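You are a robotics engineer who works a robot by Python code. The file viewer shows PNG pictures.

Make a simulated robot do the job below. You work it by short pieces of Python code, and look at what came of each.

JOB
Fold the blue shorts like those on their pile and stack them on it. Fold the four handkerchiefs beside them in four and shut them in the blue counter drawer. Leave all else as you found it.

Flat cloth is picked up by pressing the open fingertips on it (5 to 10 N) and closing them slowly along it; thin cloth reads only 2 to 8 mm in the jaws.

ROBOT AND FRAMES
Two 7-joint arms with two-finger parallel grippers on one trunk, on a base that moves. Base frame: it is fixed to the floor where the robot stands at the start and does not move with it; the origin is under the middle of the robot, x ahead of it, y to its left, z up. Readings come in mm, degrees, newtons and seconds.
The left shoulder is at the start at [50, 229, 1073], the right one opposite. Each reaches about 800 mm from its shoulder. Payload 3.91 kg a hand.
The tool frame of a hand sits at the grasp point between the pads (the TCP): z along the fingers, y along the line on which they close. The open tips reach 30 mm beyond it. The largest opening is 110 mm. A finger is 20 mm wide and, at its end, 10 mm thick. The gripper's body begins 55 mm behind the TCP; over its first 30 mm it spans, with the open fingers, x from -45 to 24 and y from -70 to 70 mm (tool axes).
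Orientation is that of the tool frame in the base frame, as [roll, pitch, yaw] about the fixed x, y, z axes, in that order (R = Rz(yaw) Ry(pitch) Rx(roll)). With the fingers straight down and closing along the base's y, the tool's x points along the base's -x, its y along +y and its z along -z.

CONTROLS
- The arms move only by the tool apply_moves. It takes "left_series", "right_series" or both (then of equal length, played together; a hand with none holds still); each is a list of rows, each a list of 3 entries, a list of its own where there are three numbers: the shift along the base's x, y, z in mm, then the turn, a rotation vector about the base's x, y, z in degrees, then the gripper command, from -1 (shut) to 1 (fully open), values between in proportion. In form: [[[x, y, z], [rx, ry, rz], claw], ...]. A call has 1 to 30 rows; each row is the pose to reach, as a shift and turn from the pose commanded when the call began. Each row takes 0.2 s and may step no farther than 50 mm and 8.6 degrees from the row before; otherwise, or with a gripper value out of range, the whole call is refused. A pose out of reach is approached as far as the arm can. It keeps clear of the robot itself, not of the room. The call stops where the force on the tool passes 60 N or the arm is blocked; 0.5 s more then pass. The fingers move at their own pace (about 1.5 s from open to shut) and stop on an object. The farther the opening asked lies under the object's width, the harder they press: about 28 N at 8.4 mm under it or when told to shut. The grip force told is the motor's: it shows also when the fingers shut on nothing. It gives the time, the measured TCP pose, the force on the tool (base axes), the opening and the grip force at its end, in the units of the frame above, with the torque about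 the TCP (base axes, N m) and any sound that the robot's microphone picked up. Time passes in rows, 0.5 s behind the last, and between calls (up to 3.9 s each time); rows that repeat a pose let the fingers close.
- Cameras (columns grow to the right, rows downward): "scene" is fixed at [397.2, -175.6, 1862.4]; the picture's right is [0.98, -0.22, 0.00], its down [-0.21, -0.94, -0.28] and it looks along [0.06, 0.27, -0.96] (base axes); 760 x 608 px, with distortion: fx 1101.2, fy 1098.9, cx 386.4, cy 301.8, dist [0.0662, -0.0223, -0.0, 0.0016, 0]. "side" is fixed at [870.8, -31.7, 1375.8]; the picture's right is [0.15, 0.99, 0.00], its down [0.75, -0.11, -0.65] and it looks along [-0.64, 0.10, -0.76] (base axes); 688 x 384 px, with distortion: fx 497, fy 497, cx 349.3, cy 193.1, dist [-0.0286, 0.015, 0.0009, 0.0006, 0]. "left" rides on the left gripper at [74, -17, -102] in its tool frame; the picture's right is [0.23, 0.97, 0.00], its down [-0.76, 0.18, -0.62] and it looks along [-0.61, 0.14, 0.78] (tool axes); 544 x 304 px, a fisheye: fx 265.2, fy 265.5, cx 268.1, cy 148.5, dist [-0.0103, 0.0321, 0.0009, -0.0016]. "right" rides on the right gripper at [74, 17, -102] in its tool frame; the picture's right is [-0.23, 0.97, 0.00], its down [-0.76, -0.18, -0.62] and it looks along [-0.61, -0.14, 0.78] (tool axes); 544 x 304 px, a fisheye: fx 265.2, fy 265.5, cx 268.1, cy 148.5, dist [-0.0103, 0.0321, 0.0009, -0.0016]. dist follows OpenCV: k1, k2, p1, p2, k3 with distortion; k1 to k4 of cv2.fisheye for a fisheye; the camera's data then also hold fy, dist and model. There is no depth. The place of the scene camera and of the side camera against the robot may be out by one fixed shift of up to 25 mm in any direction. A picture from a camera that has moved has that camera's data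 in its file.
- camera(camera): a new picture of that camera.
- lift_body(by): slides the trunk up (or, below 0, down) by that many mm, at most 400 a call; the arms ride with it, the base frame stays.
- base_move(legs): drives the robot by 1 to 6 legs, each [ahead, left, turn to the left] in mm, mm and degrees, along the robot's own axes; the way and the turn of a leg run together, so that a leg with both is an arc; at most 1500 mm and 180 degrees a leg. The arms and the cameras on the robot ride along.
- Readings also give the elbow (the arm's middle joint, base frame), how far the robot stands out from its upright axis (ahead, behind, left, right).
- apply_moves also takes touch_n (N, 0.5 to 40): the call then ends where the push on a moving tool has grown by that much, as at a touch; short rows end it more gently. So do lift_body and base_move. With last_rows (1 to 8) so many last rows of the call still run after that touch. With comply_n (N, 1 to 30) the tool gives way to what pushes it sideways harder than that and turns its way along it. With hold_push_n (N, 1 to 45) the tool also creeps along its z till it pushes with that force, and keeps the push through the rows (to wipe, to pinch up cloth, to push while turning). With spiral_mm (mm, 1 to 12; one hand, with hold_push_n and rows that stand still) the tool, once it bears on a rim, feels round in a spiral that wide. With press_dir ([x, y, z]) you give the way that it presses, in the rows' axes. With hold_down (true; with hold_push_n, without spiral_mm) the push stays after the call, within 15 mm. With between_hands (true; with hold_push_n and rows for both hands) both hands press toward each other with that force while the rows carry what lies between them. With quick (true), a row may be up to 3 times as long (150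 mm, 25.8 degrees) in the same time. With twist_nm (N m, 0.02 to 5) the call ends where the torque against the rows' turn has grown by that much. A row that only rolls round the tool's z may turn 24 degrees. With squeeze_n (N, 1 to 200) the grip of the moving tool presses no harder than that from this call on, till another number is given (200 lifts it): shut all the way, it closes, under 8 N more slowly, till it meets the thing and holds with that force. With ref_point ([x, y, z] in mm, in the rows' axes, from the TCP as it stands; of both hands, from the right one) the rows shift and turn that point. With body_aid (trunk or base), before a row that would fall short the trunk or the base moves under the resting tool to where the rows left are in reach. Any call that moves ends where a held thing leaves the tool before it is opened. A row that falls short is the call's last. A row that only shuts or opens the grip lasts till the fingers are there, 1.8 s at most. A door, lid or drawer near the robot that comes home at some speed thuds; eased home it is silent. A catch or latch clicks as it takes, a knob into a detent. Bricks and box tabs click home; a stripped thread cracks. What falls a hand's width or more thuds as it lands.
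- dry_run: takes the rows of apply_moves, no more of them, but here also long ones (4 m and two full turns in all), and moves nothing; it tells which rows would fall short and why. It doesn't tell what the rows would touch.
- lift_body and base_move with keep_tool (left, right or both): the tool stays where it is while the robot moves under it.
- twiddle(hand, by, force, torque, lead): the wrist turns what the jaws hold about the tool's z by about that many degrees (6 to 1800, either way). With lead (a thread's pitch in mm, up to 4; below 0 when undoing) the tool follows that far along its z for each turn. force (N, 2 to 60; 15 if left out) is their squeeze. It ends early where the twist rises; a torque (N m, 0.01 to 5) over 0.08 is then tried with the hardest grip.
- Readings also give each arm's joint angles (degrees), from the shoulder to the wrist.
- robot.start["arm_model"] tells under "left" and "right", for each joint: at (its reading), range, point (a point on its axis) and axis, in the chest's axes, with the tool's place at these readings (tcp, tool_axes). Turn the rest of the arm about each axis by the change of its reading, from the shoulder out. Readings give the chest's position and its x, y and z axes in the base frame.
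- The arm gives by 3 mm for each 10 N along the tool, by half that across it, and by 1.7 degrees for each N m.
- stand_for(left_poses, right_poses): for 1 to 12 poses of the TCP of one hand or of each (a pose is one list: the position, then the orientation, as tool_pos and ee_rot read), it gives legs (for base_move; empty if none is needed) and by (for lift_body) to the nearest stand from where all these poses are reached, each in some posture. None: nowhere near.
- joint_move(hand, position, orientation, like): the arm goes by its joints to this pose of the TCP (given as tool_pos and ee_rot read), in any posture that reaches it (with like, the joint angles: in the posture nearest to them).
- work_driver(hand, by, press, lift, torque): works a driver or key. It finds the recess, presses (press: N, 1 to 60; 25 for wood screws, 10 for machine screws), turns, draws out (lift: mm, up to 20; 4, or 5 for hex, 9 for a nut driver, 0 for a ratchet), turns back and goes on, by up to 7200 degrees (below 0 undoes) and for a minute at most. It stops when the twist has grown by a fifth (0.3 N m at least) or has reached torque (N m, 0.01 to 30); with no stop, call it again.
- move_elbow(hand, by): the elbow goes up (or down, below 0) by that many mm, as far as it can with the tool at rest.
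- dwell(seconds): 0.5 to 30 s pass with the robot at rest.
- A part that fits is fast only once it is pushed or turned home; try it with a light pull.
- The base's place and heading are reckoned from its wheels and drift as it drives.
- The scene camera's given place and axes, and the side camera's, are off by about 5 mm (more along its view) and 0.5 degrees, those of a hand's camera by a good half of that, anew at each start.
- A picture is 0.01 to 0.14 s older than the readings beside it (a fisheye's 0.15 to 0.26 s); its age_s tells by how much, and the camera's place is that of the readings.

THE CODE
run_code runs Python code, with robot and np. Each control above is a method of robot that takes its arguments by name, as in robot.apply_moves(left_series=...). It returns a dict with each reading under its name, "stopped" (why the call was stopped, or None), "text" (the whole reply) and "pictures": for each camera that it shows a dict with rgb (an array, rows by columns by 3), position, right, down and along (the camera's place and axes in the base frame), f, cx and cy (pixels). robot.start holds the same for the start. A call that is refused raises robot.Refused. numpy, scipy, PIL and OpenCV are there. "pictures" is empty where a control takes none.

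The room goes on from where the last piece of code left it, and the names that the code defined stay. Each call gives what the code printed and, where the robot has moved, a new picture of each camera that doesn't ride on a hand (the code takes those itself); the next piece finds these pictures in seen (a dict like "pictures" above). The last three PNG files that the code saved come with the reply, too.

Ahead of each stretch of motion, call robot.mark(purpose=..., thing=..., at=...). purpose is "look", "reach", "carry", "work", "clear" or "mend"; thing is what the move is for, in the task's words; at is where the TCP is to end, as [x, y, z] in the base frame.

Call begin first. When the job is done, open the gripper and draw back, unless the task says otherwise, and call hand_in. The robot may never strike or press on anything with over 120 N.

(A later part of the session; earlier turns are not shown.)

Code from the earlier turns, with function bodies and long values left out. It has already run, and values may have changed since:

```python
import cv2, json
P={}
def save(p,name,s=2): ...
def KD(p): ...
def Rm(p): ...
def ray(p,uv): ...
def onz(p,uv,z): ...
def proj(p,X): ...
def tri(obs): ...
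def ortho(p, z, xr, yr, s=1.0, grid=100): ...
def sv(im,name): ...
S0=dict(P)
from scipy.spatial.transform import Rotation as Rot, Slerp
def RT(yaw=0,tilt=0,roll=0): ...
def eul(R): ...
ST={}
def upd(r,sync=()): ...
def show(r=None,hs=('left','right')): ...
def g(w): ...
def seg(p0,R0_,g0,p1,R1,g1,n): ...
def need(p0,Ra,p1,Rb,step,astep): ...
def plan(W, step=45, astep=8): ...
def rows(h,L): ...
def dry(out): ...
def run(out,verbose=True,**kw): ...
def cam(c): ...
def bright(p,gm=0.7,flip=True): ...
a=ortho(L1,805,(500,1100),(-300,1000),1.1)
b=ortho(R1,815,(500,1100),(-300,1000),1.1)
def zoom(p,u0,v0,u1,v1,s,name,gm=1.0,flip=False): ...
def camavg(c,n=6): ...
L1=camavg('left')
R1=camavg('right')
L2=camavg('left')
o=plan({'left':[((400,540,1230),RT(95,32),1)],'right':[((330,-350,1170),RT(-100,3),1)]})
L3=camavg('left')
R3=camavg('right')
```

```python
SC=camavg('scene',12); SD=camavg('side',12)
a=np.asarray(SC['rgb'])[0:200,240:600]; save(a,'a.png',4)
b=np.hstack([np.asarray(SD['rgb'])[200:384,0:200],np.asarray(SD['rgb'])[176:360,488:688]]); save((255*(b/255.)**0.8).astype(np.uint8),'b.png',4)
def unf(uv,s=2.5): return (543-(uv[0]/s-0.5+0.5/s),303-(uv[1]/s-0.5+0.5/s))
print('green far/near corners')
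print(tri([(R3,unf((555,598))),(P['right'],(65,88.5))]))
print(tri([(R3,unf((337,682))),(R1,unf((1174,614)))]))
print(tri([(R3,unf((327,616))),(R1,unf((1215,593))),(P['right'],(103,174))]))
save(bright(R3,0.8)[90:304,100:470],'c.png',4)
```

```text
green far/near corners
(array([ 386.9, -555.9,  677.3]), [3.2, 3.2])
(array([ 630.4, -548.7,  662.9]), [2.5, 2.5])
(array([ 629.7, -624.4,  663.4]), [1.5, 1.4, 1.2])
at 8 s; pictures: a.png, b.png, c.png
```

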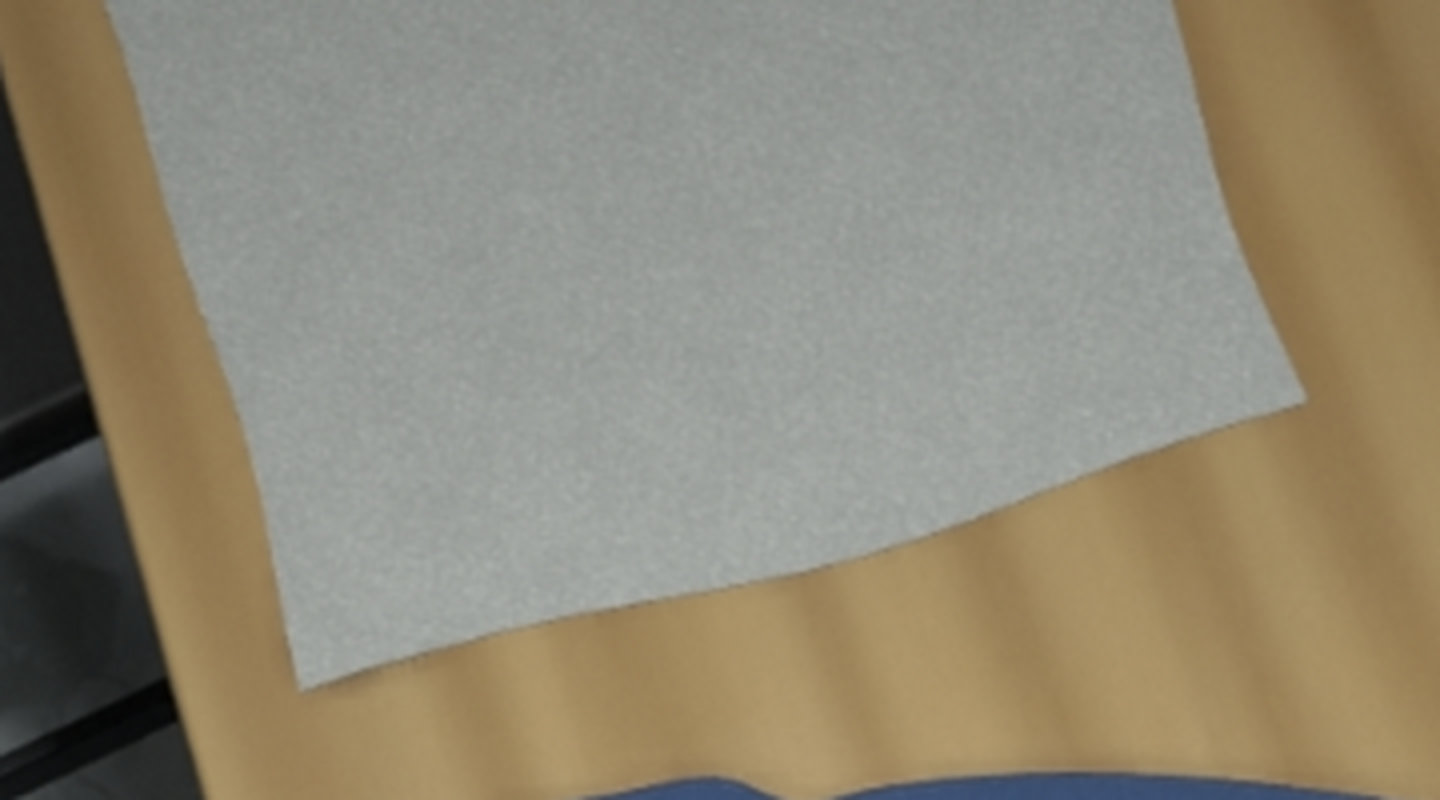

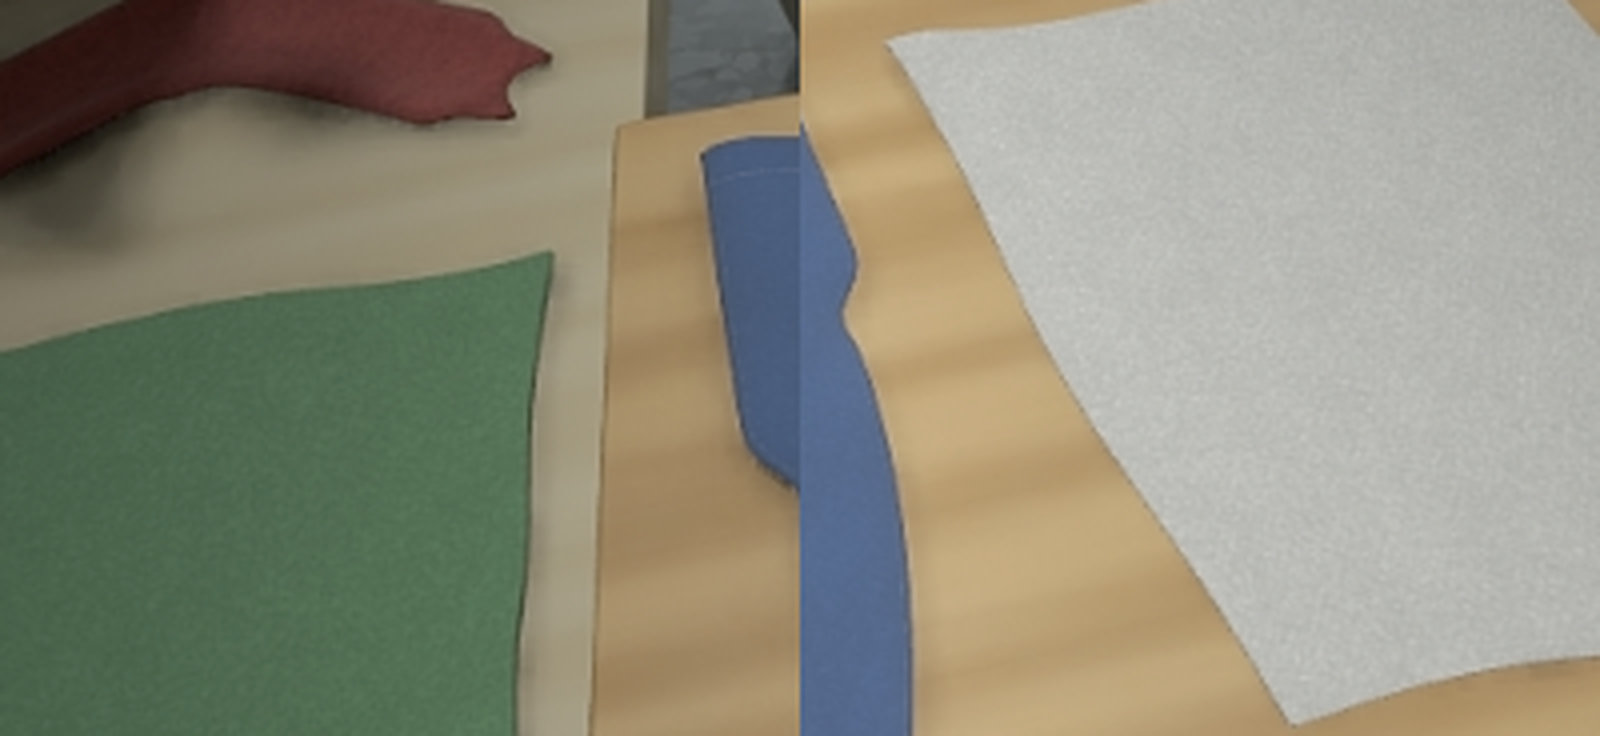

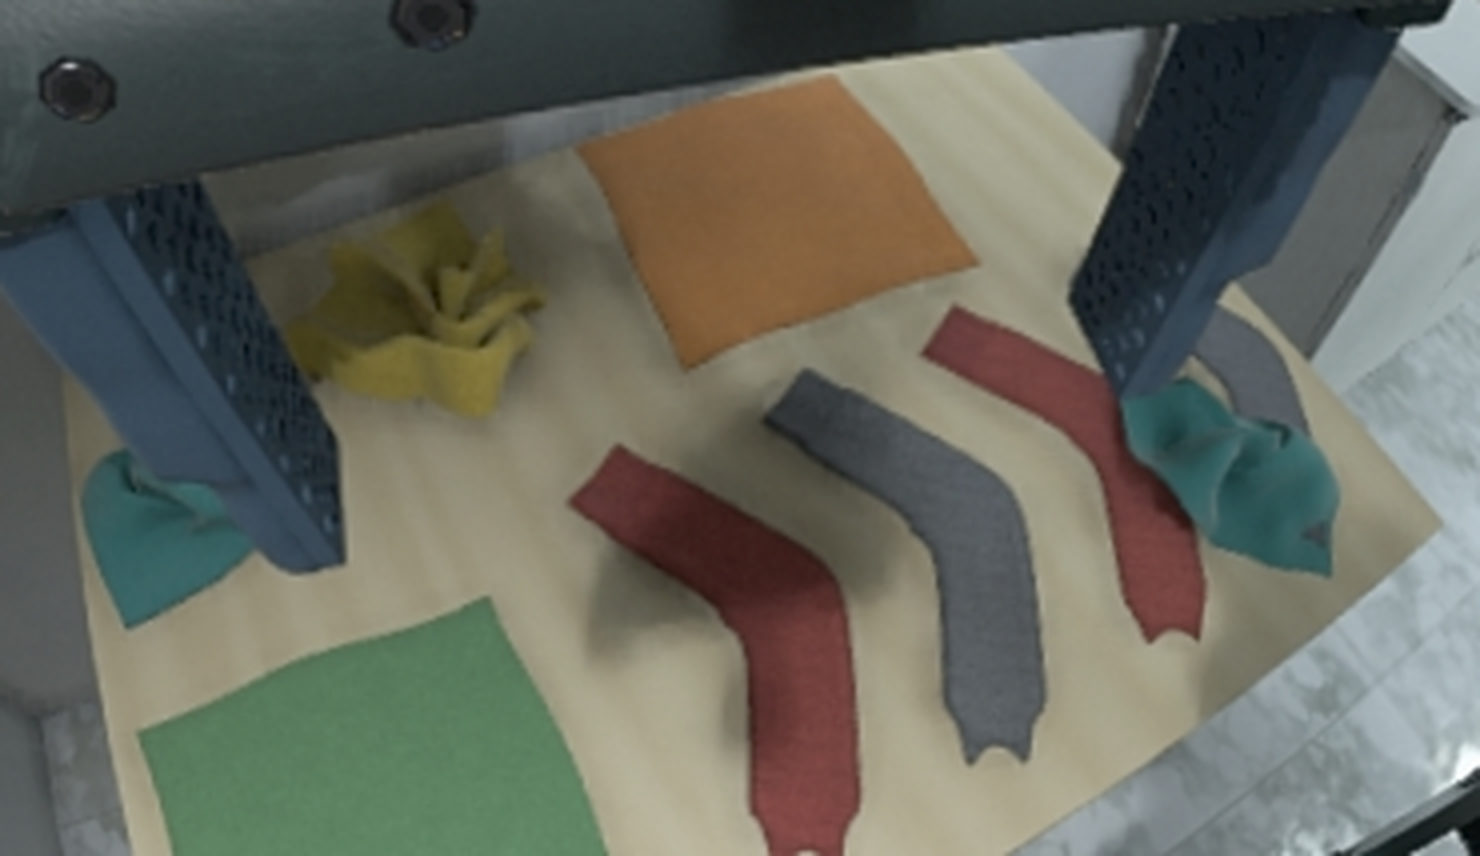

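```python
zoom(SC,230,200,400,400,6,'a.png',0.8)
zoom(S0['left'],40,0,480,70,3.5,'b.png',0.6)
zoom(SC,0,340,260,608,4,'c.png',0.6)
print('handle L corner',tri([(SC,(275,253)),(S0['left'],(279,3.5))]))
print('stool corner',[onz(SC,(157,153),z) for z in (400,450,500)], 'foot',onz(SC,(196,275),0),onz(SC,(120,130),0))
print('stool top far', tri([(SC,(78,0)),(L2,unf((497,673)))]))
print('foot',onz(SC,[(145,490),(140,515),(35,535)],20))
print('knee',[onz(SC,[(188,378),(203,440)],z) for z in (350,450,550)])
print('knee side',[onz(SD,[(375,178)],z) for z in (350,450,550)])
```

```text
handle L corner (array([360.9, 230.8, 709.4]), [3.1, 3.1])
stool corner [array([[219.3, 527.8, 400. ]]), array([[225.4, 503.7, 450. ]]), array([[231.4, 479.7, 500. ]])] foot [[198.7 473.8   0. ]] [[112.3 780.   -0. ]]
stool top far (array([155. , 751.7, 473. ]), [5.0, 5.0])
foot [[  54.2  117.    20. ]
 [  39.8   78.6   20. ]
 [-130.8   85.5   20. ]]
knee [array([[198.8, 204.9, 350. ],
       [204. , 114.2, 350. ]]), array([[211.9, 179.7, 450. ],
       [216.7,  95.1, 450. ]]), array([[225. , 154.6, 550. ],
       [229.5,  75.9, 550. ]])]
knee side [array([[-34.5, 178.2, 350. ]]), array([[ 53.7, 157.7, 450. ]]), array([[142. , 137.3, 550. ]])]
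at 8 s; pictures: a.png, b.png, c.png
```

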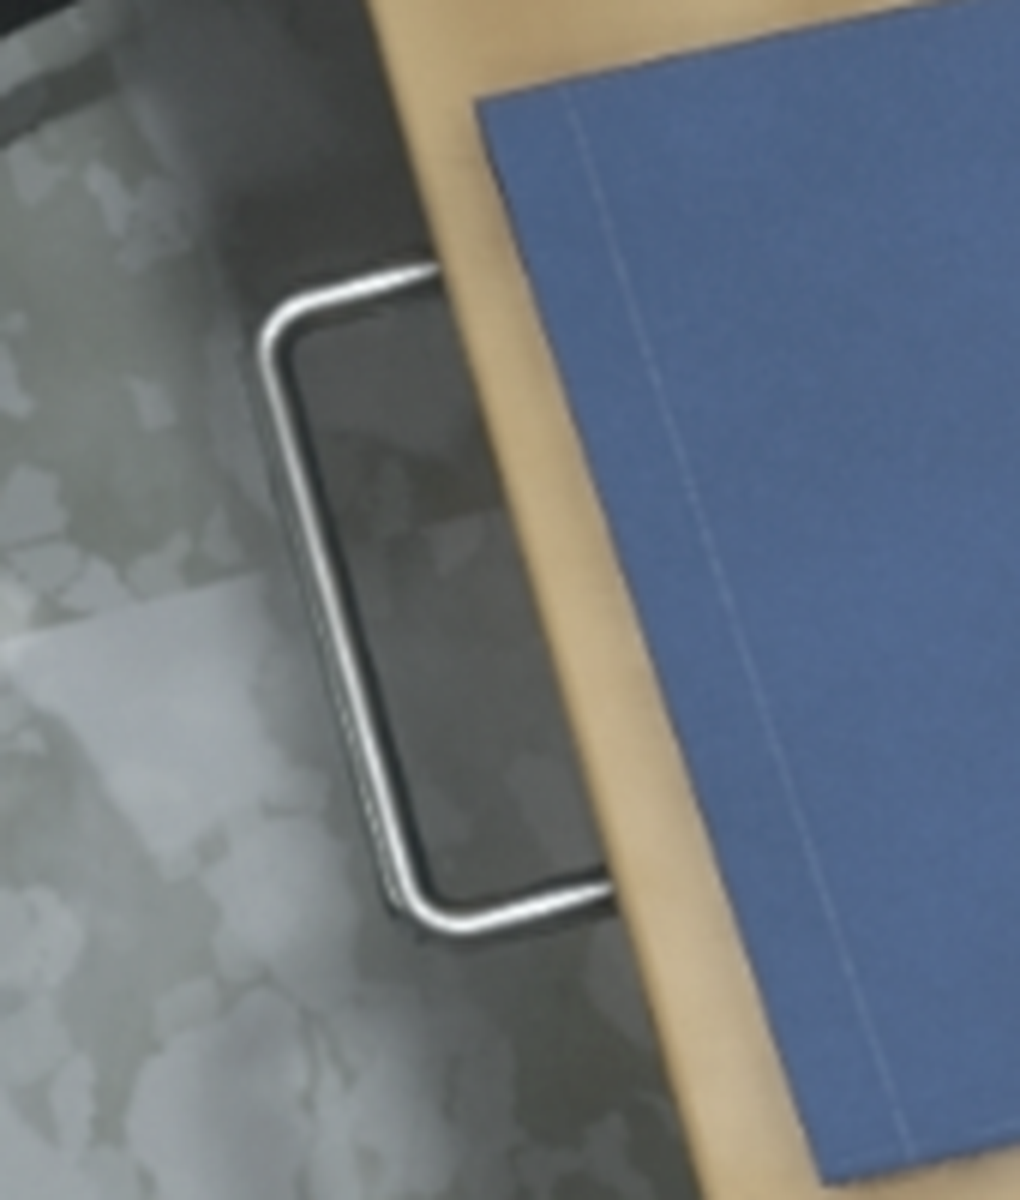

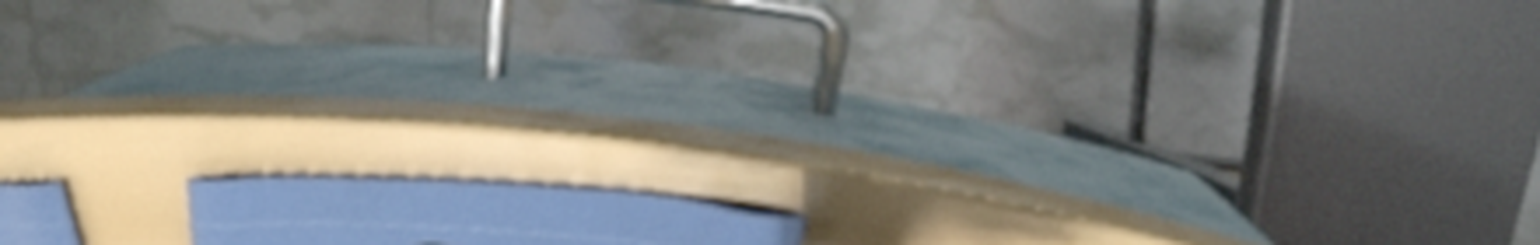

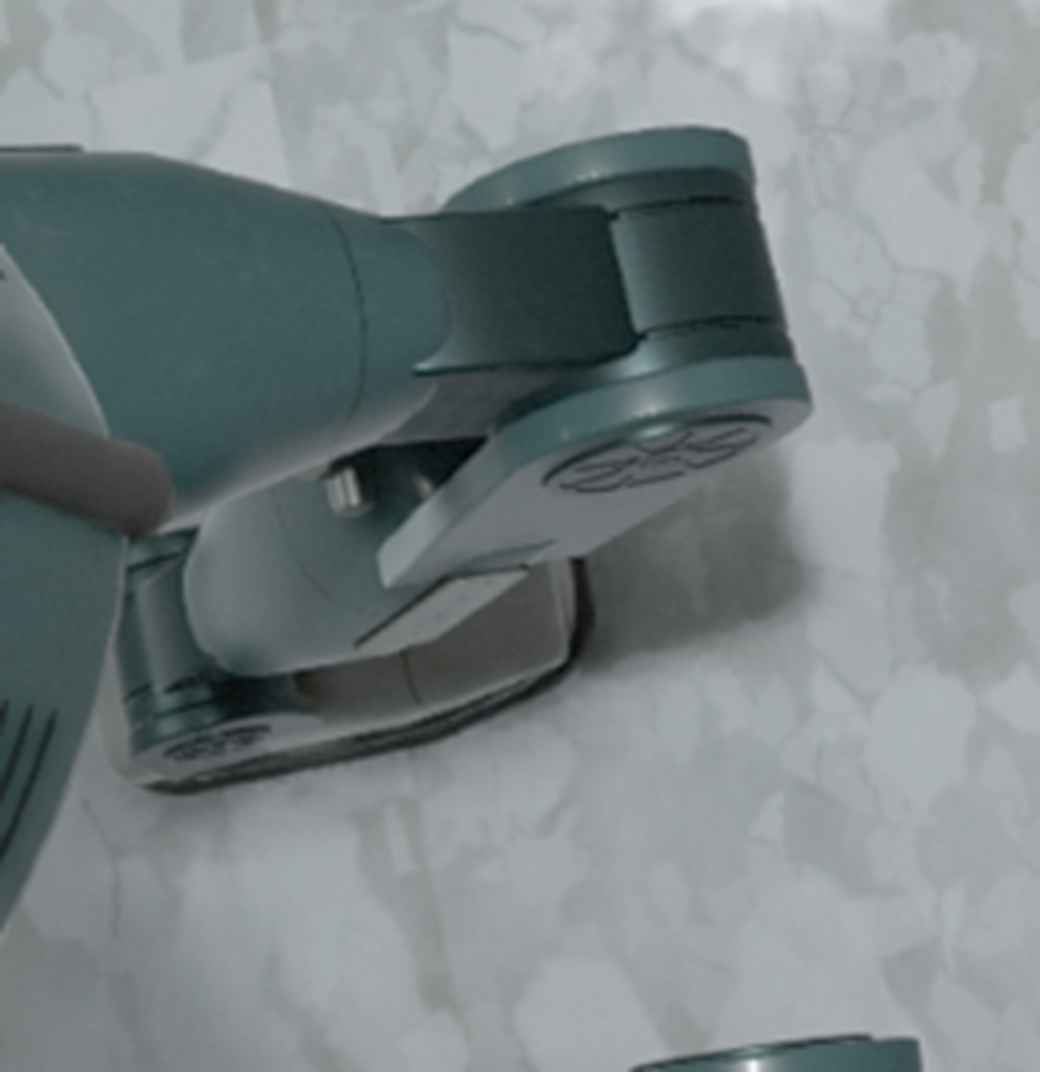

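```python
def tips(r,h,w=None):
    p=np.array(r[h+'_tool_pos']);R=Rot.from_euler('xyz',r[h+'_ee_rot'],degrees=True); w=r[h+'_gripper_width'] if w is None else w
    return np.array([p+R.apply([sx*10,s*(w/2+k),30]) for s in(-1,1) for sx in (-1,1) for k in (0,10)])
def mark(p,X,s=1,box=None,gm=0.7):
    im=bright(p,gm,False)
    uv=proj(p,X)
    if box: im=im[box[1]:box[3],box[0]:box[2]]; uv=uv-np.array(box[:2])
    im=cv2.resize(np.ascontiguousarray(im),None,fx=s,fy=s,interpolation=cv2.INTER_CUBIC)
    for u,v in uv:
        if abs(u)<5000: cv2.circle(im,(int(round((u+.5)*s-.5)),int(round((v+.5)*s-.5))),2,(255,0,0),-1)
    return im
X=np.vstack([tips(robot.start,'left'),tips(robot.start,'right')])
a=mark(S0['side'],X,4,(130,60,300,160));b=mark(S0['side'],X,4,(410,60,580,160))
sv(np.hstack([a,b]),'a.png')
a=mark(S0['scene'],X,4,(240,150,380,290)); b=mark(S0['left'],X[:8],2,(100,20,440,300))
sv(np.hstack([a,b]),'b.png')
def onx(p,uv,x):
    d=ray(p,uv); o=np.array(p['position']); t=(x-o[0])/d[:,0]; return (o+d*t[:,None]).round(1)
print(onx(S0['left'],[(93,13),(65,26),(181,21),(276,32),(380,49),(398,68)],410))
sv(ortho(SC,812,(380,860),(-260,300),2.2,50),'c.png')
```

```text
[[410.  -40.2 684. ]
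 [410.  -34.8 759.9]
 [410.  104.3 683.7]
 [410.  240.9 643.2]
 [410.  481.9 507.8]
 [410.  465.5 634.2]]
at 8 s; pictures: a.png, b.png, c.png
```

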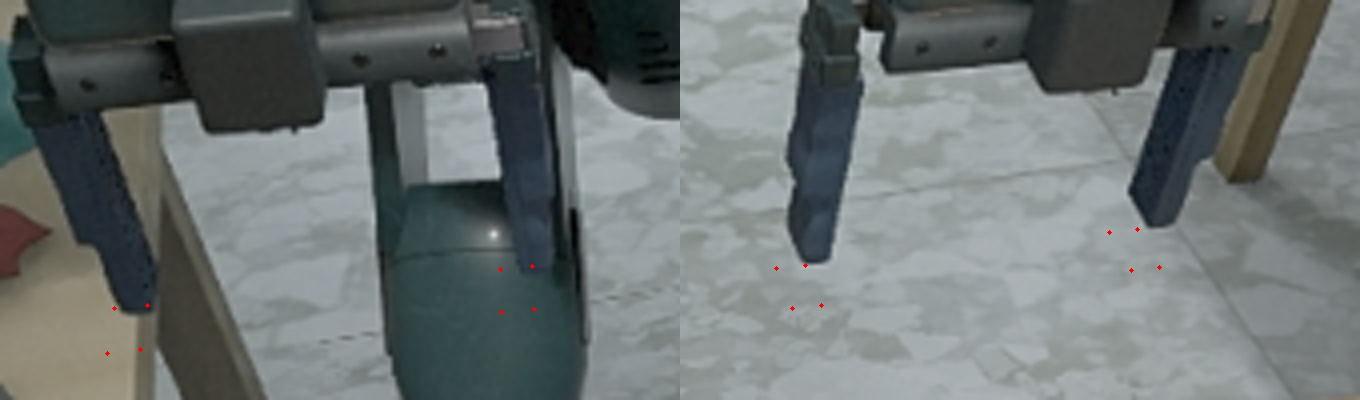

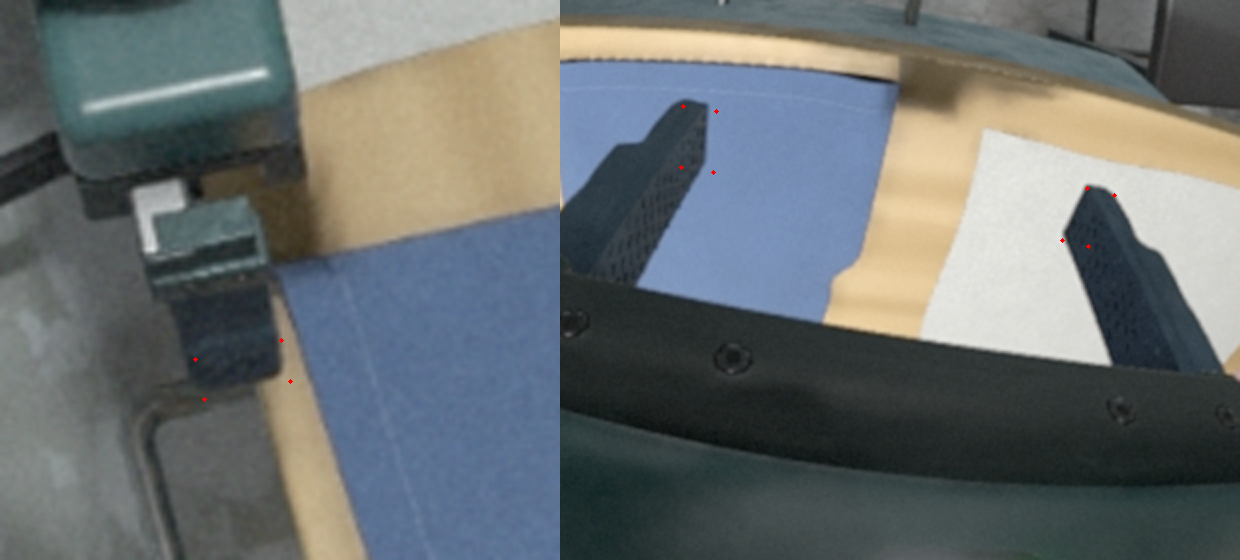

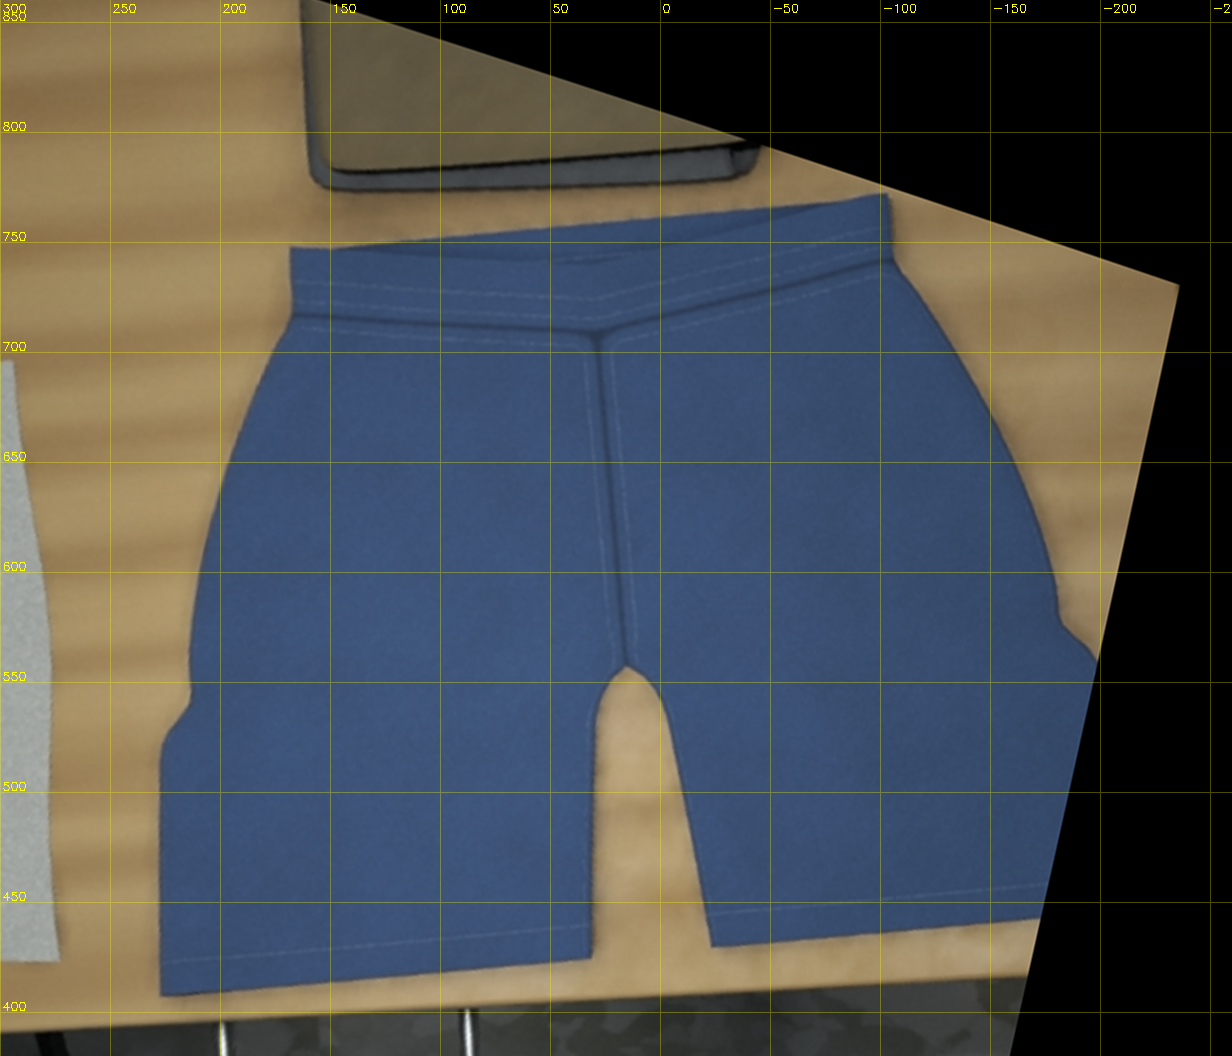

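```python
from scipy.optimize import least_squares
AM=robot.start['arm_model']
def fk(h,q):
    m=AM[h]; R=np.eye(3); t=np.zeros(3); pts=[]
    for i in range(7):
        p=np.array(m['point'][i]); a=np.array(m['axis'][i]); a=a/np.linalg.norm(a)
        pts.append(R@p+t)
        Ri=Rot.from_rotvec(a*np.radians(q[i]-m['at'][i])).as_matrix()
        t=t+R@(p-Ri@p); R=R@Ri
    return R@np.array(m['tcp'])+t, R@np.array(m['tool_axes']).T, np.array(pts)
for h in('left','right'):
    p,R,pts=fk(h,ST[h+'_joint angles']); print(p+np.array(ST['chest position']),ST[h+'_tool_pos'],eul(Rot.from_matrix(R)),ST[h+'_ee_rot'],pts[3]+ST['chest position'],ST[h+'_elbow'])
def ik(h,P,R,chest,hd=0,q0=None,w=0.02):
    Rz=Rot.from_euler('z',hd,degrees=True); Pl=Rz.inv().apply(np.array(P,float)-np.array(chest)); Rl=(Rz.inv()*R)
    lo,hi=np.array(AM[h]['range']).T; q0=np.array(AM[h]['at'] if q0 is None else q0,float); q0=np.clip(q0,lo+2.1,hi-2.1)
    def f(q):
        p,Rr,_=fk(h,q); return np.r_[p-Pl,200*(Rot.from_matrix(Rr)*Rl.inv()).as_rotvec(),w*(q-q0)]
    s=least_squares(f,q0,bounds=(lo+2,hi-2),max_nfev=60)
    p,Rr,pts=fk(h,s.x); return s.x,float(np.linalg.norm(s.fun[:6])),Rz.apply(pts)+np.array(chest)
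def segd(a,b,c,d):
    t=np.linspace(0,1,12)[:,None];A=a+(b-a)*t;B=c+(d-c)*t;return np.min(np.linalg.norm(A[:,None]-B[None],axis=2))
def caps(h,P,R,pts):
    P=np.array(P,float);sg=-17 if h=='left' else 17
    return [(pts[1],pts[3],58),(pts[3],pts[5],48),(pts[5],P+R.apply([0,0,-90]),52),(P+R.apply([-8,-45,-75]),P+R.apply([-8,45,-75]),38),(P+R.apply([0,0,-55]),P+R.apply([0,0,20]),20),(P+R.apply([30,0,-130]),P+R.apply([80,sg,-112]),25)]
def clear(A,B): return min(segd(a[0],a[1],b[0],b[1])-a[2]-b[2] for a in A for b in B)
def evalp(seq,chest,hd=0,q0=None):
    q={h:(None if q0 is None else q0[h]) for h in('left','right')}
    for S in seq:
        C={};s=''
        for h in S:
            P,R=S[h]; q[h],e,pts=ik(h,P,R,chest,hd,q[h]); C[h]=caps(h,P,R,pts); s+=f'{h[0]} e={e:4.0f} q={np.round(q[h]).astype(int)} elb={np.round(pts[3]).astype(int)} '
        print(s,'clear',round(clear(C['left'],C['right'])) if len(C)==2 else '')
    return q
ZT=800
for name,chest in (('A',(170,-30,1150)),('A2',(170,-30,1220))):
    print(name)
    evalp([{'left':((440,200,830),RT(5,0)),'right':((715,140,830),RT(5,35))},
           {'left':((455,10,1000),RT(5,0)),'right':((725,30,940),RT(5,35))},
           {'left':((470,-180,835),RT(5,0)),'right':((735,-80,835),RT(5,35))}],chest)
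for name,chest in (('B',(170,60,1150)),('B2',(170,60,1220))):
    print(name)
    evalp([{'right':((440,200,830),RT(5,0)),'left':((715,140,830),RT(5,35))},
           {'right':((455,10,1000),RT(5,0)),'left':((725,30,940),RT(5,35))},
           {'right':((470,-180,835),RT(5,0)),'left':((735,-80,835),RT(5,35))}],chest)
```

```text
[ 400.05709826  540.14466228 1229.52952451] [400.3, 540.1, 1229.8] [179.95706803  32.09501225 -84.95472163] [180.0, 32.1, -85.0] [ 136.79970833  457.77304303 1264.37229306] [136.9, 458.0, 1265.1]
[ 328.91878326 -350.26573209 1169.1399388 ] [329.2, -350.1, 1169.5] [-179.83896072    2.71811794   79.95935177] [-179.9, 2.7, 79.9] [ 104.42693357 -491.53485267 1230.29846406] [103.9, -491.0, 1231.0]
A
l e=   0 q=[  70   67 -102  138   62  -77   81] elb=[ 351  476 1099] r e=   0 q=[  78  -21 -111   48 -124   60  -98] elb=[ 495 -130 1086]  clear 73
l e=   0 q=[ 94  24 -85 128  97 -93 110] elb=[ 511  305 1171] r e=   0 q=[  94    3 -105   82 -120   68  -97] elb=[ 530 -259 1167]  clear 48
l e=   0 q=[  77  -13 -102   87   78  -80  107] elb=[ 510  113 1081] r e=   0 q=[  85   18 -113   88 -133   56  -94] elb=[ 518 -340 1118]  clear 12
A2
l e=   0 q=[  61   62 -105  129   52  -69   81] elb=[ 359  464 1138] r e=   7 q=[  59  -21  -90   39 -152   59 -107] elb=[ 461 -129 1073]  clear 73
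l e=   0 q=[ 82  24 -89 128  82 -93 109] elb=[ 509  306 1178] r e=   0 q=[  68    4  -84   78 -145   77 -108] elb=[ 509 -260 1107]  clear 37
l e=   0 q=[  65  -13 -103   80   67  -79  102] elb=[ 489  113 1091] r e=   0 q=[  59   19  -88   79 -151   61 -109] elb=[ 479 -340 1068]  clear -11
B
r e=   0 q=[  76  -12 -103   93 -105   81  -78] elb=[ 510  -88 1072] l e=   0 q=[ 74  24 -99  93  38 -71  88] elb=[ 498  399 1066]  clear 28
r e=   0 q=[ 93  26 -84 129 -83  94 -81] elb=[ 508 -285 1166] l e=   0 q=[ 83   7 -91  83  49 -83  85] elb=[ 528  307 1113]  clear 56
r e=   0 q=[  76   66 -104  133 -113   75 -114] elb=[ 357 -445 1111] l e=   0 q=[ 72 -19 -97  46  43 -69  82] elb=[ 493  171 1060]  clear 76
B2
r e=   0 q=[  67  -12 -108   86 -112   76  -81] elb=[ 493  -86 1098] l e=   0 q=[  67   21 -101   84   31  -64   90] elb=[ 490  383 1099]  clear 23
r e=   0 q=[ 87  26 -93 129 -96  88 -81] elb=[ 507 -286 1201] l e=   0 q=[ 76   6 -94  79  42 -78  86] elb=[ 520  302 1142]  clear 56
r e=   0 q=[  73   61 -114  125 -122   65 -112] elb=[ 377 -431 1162] l e=   7 q=[ 60 -21 -90  36  29 -62  79] elb=[ 466  159 1081]  clear 76
at 8 s; pictures: none, as the robot has not moved
```

```python
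print('plate front',tri([(SC,(43,467)),(SD,(312,52))]),[onz(SD,(290,54),z) for z in (800,850,900)],[onz(SC,(43,467),z) for z in (800,850,900)])
print('pelvis',[onz(SD,(295,87),z) for z in (650,700,750)],[onz(SC,(28,520),z) for z in (650,700,750,800)])
a5=np.radians(5.0); U=np.array([np.cos(a5),np.sin(a5),0]); V=np.array([-np.sin(a5),np.cos(a5),0]); O=np.array([557.,15.5,0])
def uv(p): d=np.array([p[0],p[1],0])-O; return (round(d@U,1),round(d@V,1))
for p in [(408,227),(424.5,31.5),(430,-23),(747,168),(772,-104),(709,28.5),(520,227),(545,214),(560,-198)]: print(p,uv(p))
def W(u,v,z): return O+U*u+V*v+np.array([0,0,z])
for chest in ((185,60,1072),(185,60,1130),(200,40,1100)):
    print(chest)
    evalp([{'right':(W(-100,192,830),RT(5,5)),'left':(W(182,108,830),RT(5,22))},
           {'right':(W(-100,166,830),RT(5,5)),'left':(W(182,84,830),RT(5,22))},
           {'right':(W(-100,0,960),RT(5,5,15)),'left':(W(182,0,895),RT(5,25,8))},
           {'right':(W(-100,-180,835),RT(5,5,35)),'left':(W(182,-90,838),RT(5,32,15))}],chest)
print(RT(0,0,30).apply([0,0,1]))
```

```text
plate front (array([131.2,  17.8, 883.1]), [2.2, 2.2]) [array([[  7.8, -20.7, 800. ]]), array([[ 82.7, -21.6, 850. ]]), array([[157.7, -22.6, 900. ]])] [array([[108.3,  36.7, 800. ]]), array([[121.9,  26.7, 850. ]]), array([[135.5,  16.7, 900. ]])]
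pelvis [array([[-81.1, -15.9, 650. ]]), array([[-15.5, -17. , 700. ]]), array([[ 50.1, -18.1, 750. ]])] [array([[ 44.5,  13.6, 650. ]]), array([[ 59. ,   5.8, 700. ]]), array([[ 73.6,  -2. , 750. ]]), array([[ 88.1,  -9.8, 800. ]])]
(408, 227) (np.float64(-130.0), np.float64(223.7))
(424.5, 31.5) (np.float64(-130.6), np.float64(27.5))
(430, -23) (np.float64(-129.9), np.float64(-27.3))
(747, 168) (np.float64(202.6), np.float64(135.4))
(772, -104) (np.float64(203.8), np.float64(-137.8))
(709, 28.5) (np.float64(152.6), np.float64(-0.3))
(520, 227) (np.float64(-18.4), np.float64(213.9))
(545, 214) (np.float64(5.3), np.float64(198.8))
(560, -198) (np.float64(-15.6), np.float64(-212.9))
(185, 60, 1072)
r e=   0 q=[ 86 -13 -97 102 -99  86 -70] elb=[ 533  -82 1051] l e=   0 q=[ 85  24 -95  91  64 -77  76] elb=[ 524  399 1044]  clear 49
r e=   0 q=[  87   -8  -98  107 -100   86  -69] elb=[ 539 -106 1052] l e=   0 q=[ 85  20 -95  88  64 -78  77] elb=[ 531  378 1043]  clear 63
r e=   0 q=[ 92  36 -75 138 -83  86 -82] elb=[ 497 -335 1088] l e=   0 q=[ 92   1 -94  72  67 -89  79] elb=[ 545  275 1079]  clear 93
r e=   0 q=[  74   90  -93  135  -75   52 -153] elb=[ 254 -479 1065] l e=   7 q=[ 79 -21 -90  45  46 -90  77] elb=[ 512  159 1020]  clear 108
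(185, 60, 1130)
r e=   0 q=[  78  -13 -103   99 -108   84  -71] elb=[ 526  -83 1064] l e=   0 q=[ 79  23 -97  88  58 -72  77] elb=[ 522  393 1071]  clear 62
r e=   0 q=[  79   -8 -103  104 -109   84  -70] elb=[ 533 -107 1066] l e=   0 q=[ 79  19 -97  85  58 -73  78] elb=[ 528  372 1069]  clear 74
r e=   0 q=[ 87  37 -84 140 -95  80 -82] elb=[ 495 -339 1120] l e=   0 q=[ 85   1 -96  71  61 -86  80] elb=[ 544  272 1102]  clear 93
r e=   0 q=[  68   86  -99  130  -80   44 -157] elb=[ 274 -477 1111] l e=  12 q=[ 72 -21 -90  43  39 -85  78] elb=[ 503  159 1042]  clear 108
(200, 40, 1100)
r e=   0 q=[  82  -17 -100   98 -103   85  -68] elb=[ 538  -79 1058] l e=   0 q=[ 81  29 -96  95  60 -75  77] elb=[ 528  399 1055]  clear 43
r e=   0 q=[  83  -13 -101  104 -103   85  -67] elb=[ 546 -102 1060] l e=   0 q=[ 81  24 -95  93  60 -76  79] elb=[ 537  379 1054]  clear 56
r e=   0 q=[ 90  31 -79 140 -90  84 -76] elb=[ 527 -330 1103] l e=   0 q=[ 88   6 -94  80  63 -89  82] elb=[ 560  280 1089]  clear 99
r e=   0 q=[  70   87  -97  137  -83   46 -148] elb=[ 282 -498 1086] l e=   0 q=[  82  -18 -102   51   56  -87   84] elb=[ 535  153 1056]  clear 108
[ 0.         0.5       -0.8660254]
at 8 s; pictures: none, as the robot has not moved
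```

```python
robot.mark(purpose='reach',thing='the blue shorts',at=[440,198,870])
r=robot.base_move(legs=[[185,58,0]]); upd(r,('left','right')); show(r); print(r['robot x, y, heading'],r['chest position'])
L4=camavg('left',4)
RN=RT(5,-3); RF=RT(5,22)
o=plan({'left':[((700,330,1060),RT(35,24),g(80)),(W(182,106,880),RF,g(52)),(W(182,106,830),None,None),(W(182,84,830),None,None),(W(182,0,895),RT(5,25,8),None),(W(182,-90,838),RT(5,32,10),None)],
        'right':[((480,0,1030),RT(-35,0),g(80)),(W(-100,192,880),RN,g(52)),(W(-100,192,830),None,None),(W(-100,166,830),None,None),(W(-100,0,960),RT(5,-3,15),None),(W(-100,-180,835),RT(5,0,30),None)]})
dry(o)
save(bright(L4),'l.png',2)
```

```text
left pos [588.8, 597.9, 1230.1] rot [-180.0, 32.0, -85.0] F [-0.2, 0.0, -0.1] w 110.0 gf 0.0 elb [324.8, 516.0, 1264.8]
right pos [517.4, -292.1, 1169.8] rot [-179.9, 2.8, 80.0] F [-0.1, 0.3, 0.2] w 110.0 gf 0.1 elb [292.0, -433.1, 1231.2]
[189.8, 60.5, 0.0] [187.6, 58.1, 1073.4]
every row is in reach
at 10 s; pictures: scene, side, l.png
```

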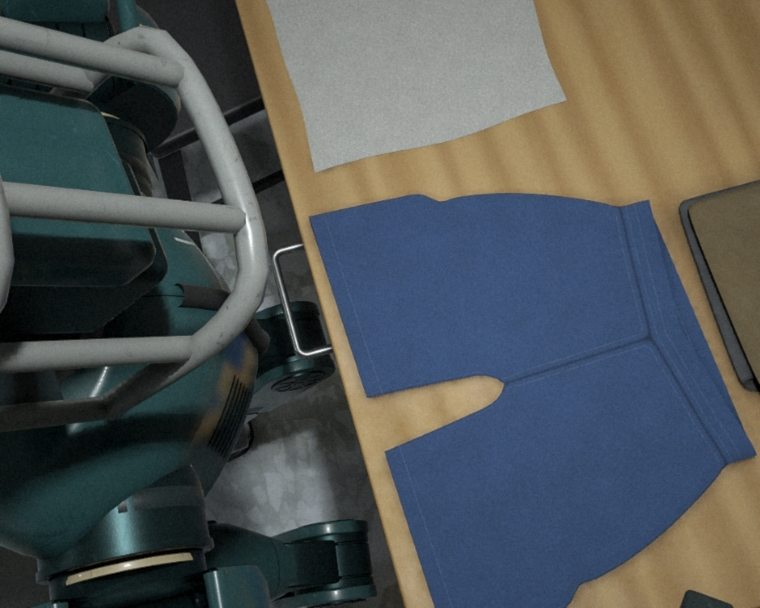

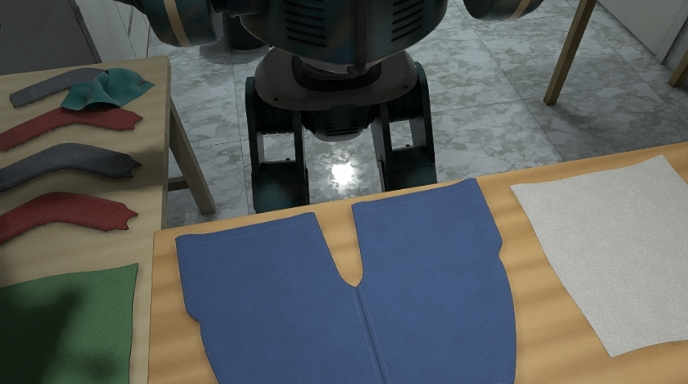

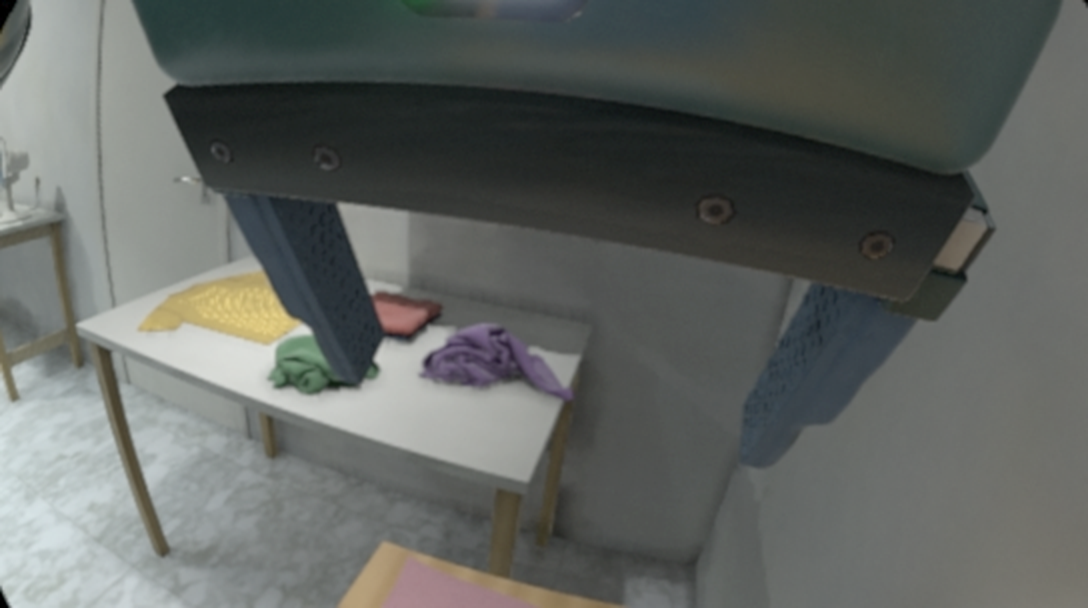

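```python
robot.mark(purpose='reach',thing='the blue shorts',at=[730,137,860])
o=plan({'left':[((720,560,990),RT(62,8),g(100))],'right':[((500,-130,1090),RT(-55,0),g(90))]})
run(o)
L5=camavg('left',8)
save(bright(L5,0.8),'l.png',2.8)
sv(ortho(L5,815,(600,1000),(500,900),2.5),'a.png')
```

```text
left pos [720.6, 560.3, 990.2] rot [-179.8, 7.8, -117.9] F [-0.3, 0.2, 0.5] w 99.7 gf 0.0 elb [408.0, 531.0, 1164.0]
right pos [499.8, -129.7, 1090.2] rot [179.9, 0.0, 125.0] F [0.3, 0.0, 0.2] w 89.9 gf 0.0 elb [360.0, -394.0, 1251.1]
  > left joints allow a turn about the tool's z of: [230.0, -110.0]
  > right joints allow a turn about the tool's z of: [240.0, -120.0]
at 12 s; pictures: scene, side, l.png, a.png
```

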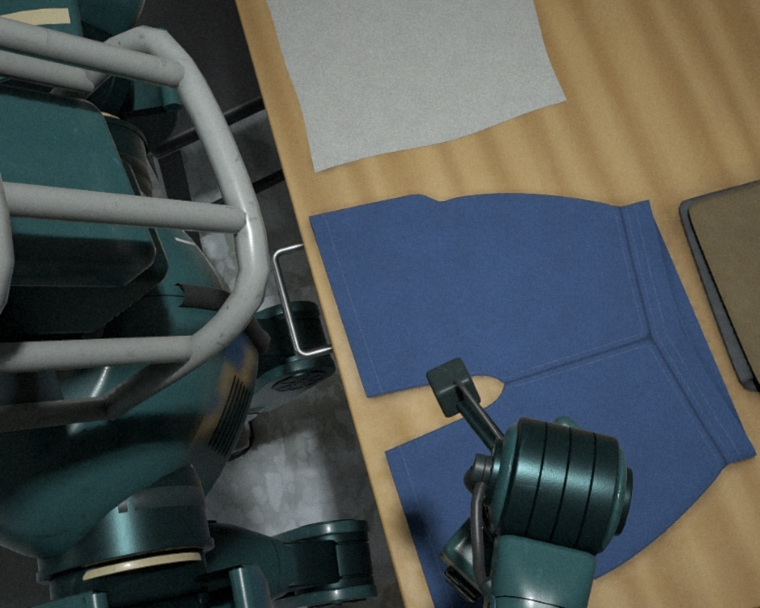

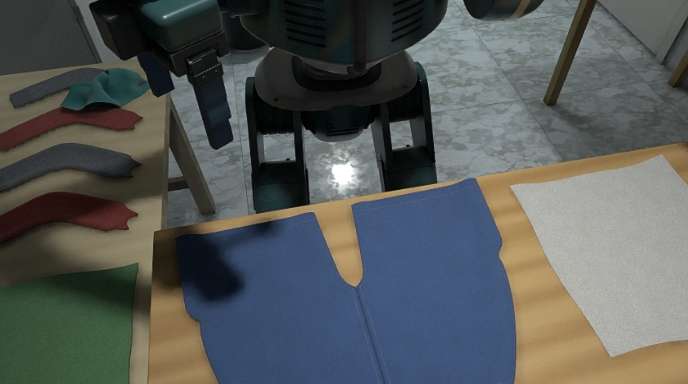

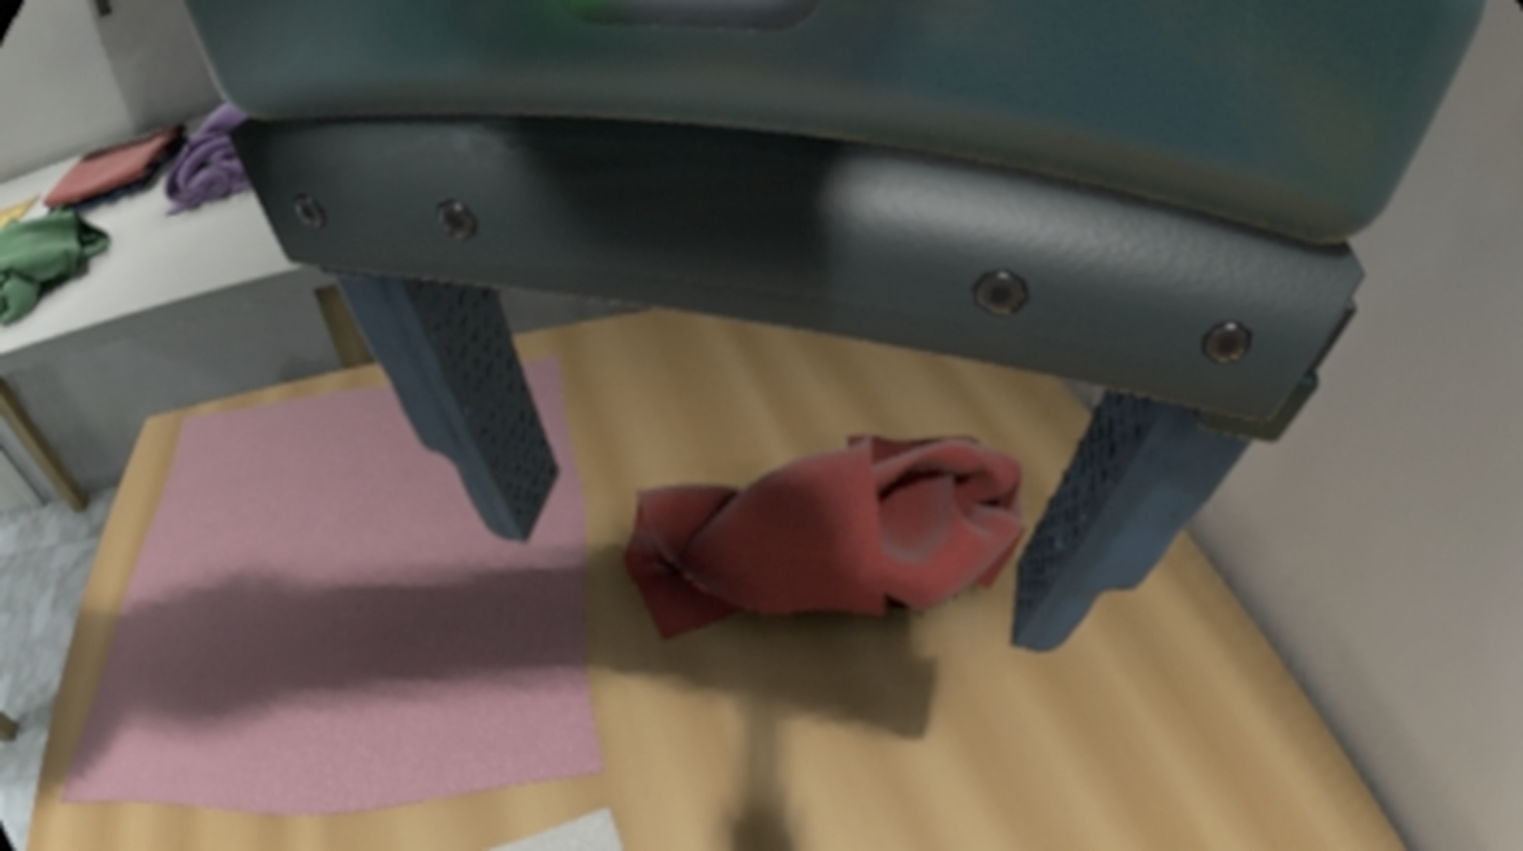

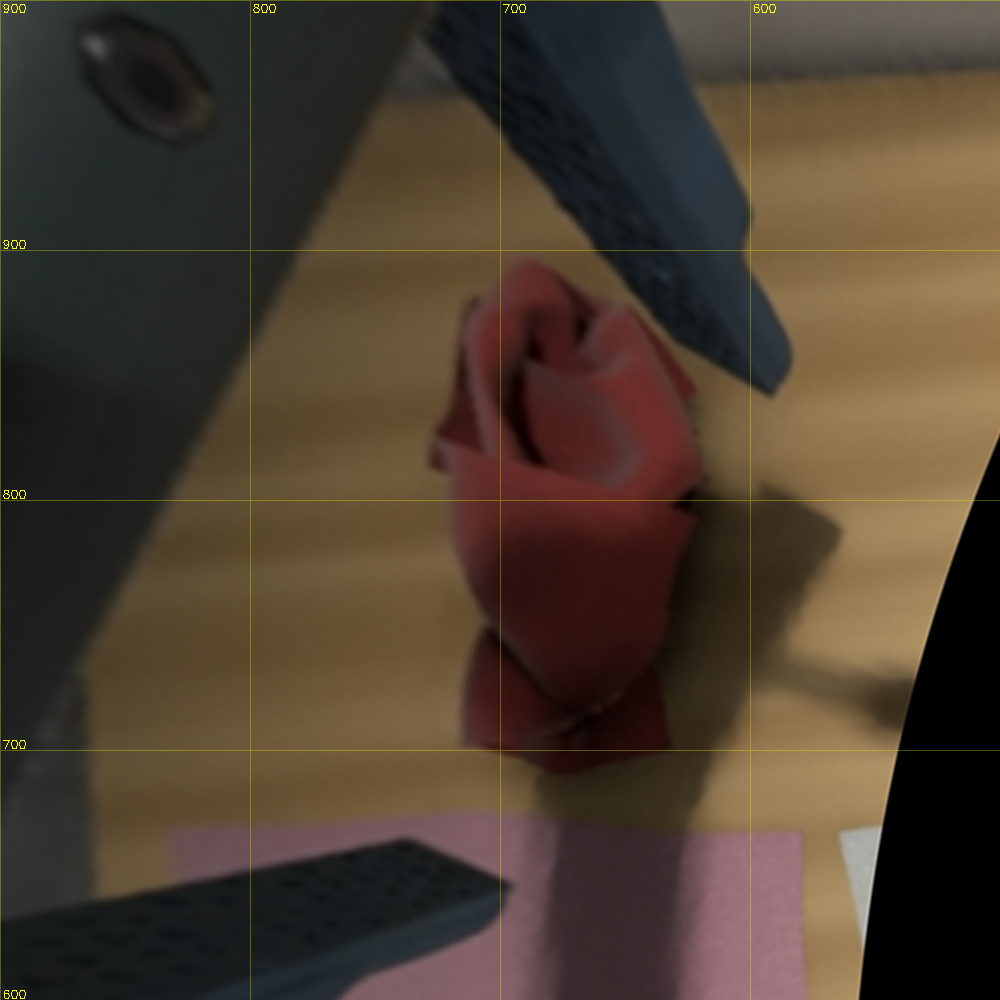

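```python
o=plan({'left':[((735,250,930),RT(18,20),g(65)),(W(182,107,862),RF,g(52))],
        'right':[((470,120,930),RT(-8,-2),g(65)),(W(-100,193,858),RN,g(52))]})
run(o)
L6=camavg('left',3);R6=camavg('right',3)
save(np.vstack([bright(L6),bright(R6)]),'l.png',2)
print(W(182,107,862),W(-100,193,858))
a=ortho(L6,803,(650,1050),(0,400),1.8,50); b=ortho(R6,803,(350,750),(0,400),1.8,50); sv(np.hstack([a,b]),'a.png')
```

```text
left pos [729.5, 137.8, 861.8] rot [-179.9, 22.2, -174.9] F [-0.3, 0.0, -0.1] w 51.8 gf 0.1 elb [524.9, 375.8, 1153.1]
right pos [440.4, 199.4, 858.2] rot [179.8, -3.0, -174.9] F [0.2, 0.1, 0.2] w 51.8 gf 0.1 elb [508.0, -62.9, 1182.0]
  > left joints allow a turn about the tool's z of: [250.0, -90.0]
  > right joints allow a turn about the tool's z of: [70.0, -90.0]
[728.98177058 137.95517788 862.        ] [440.55947184 199.05000246 858.        ]
at 15 s; pictures: scene, side, l.png, a.png
```

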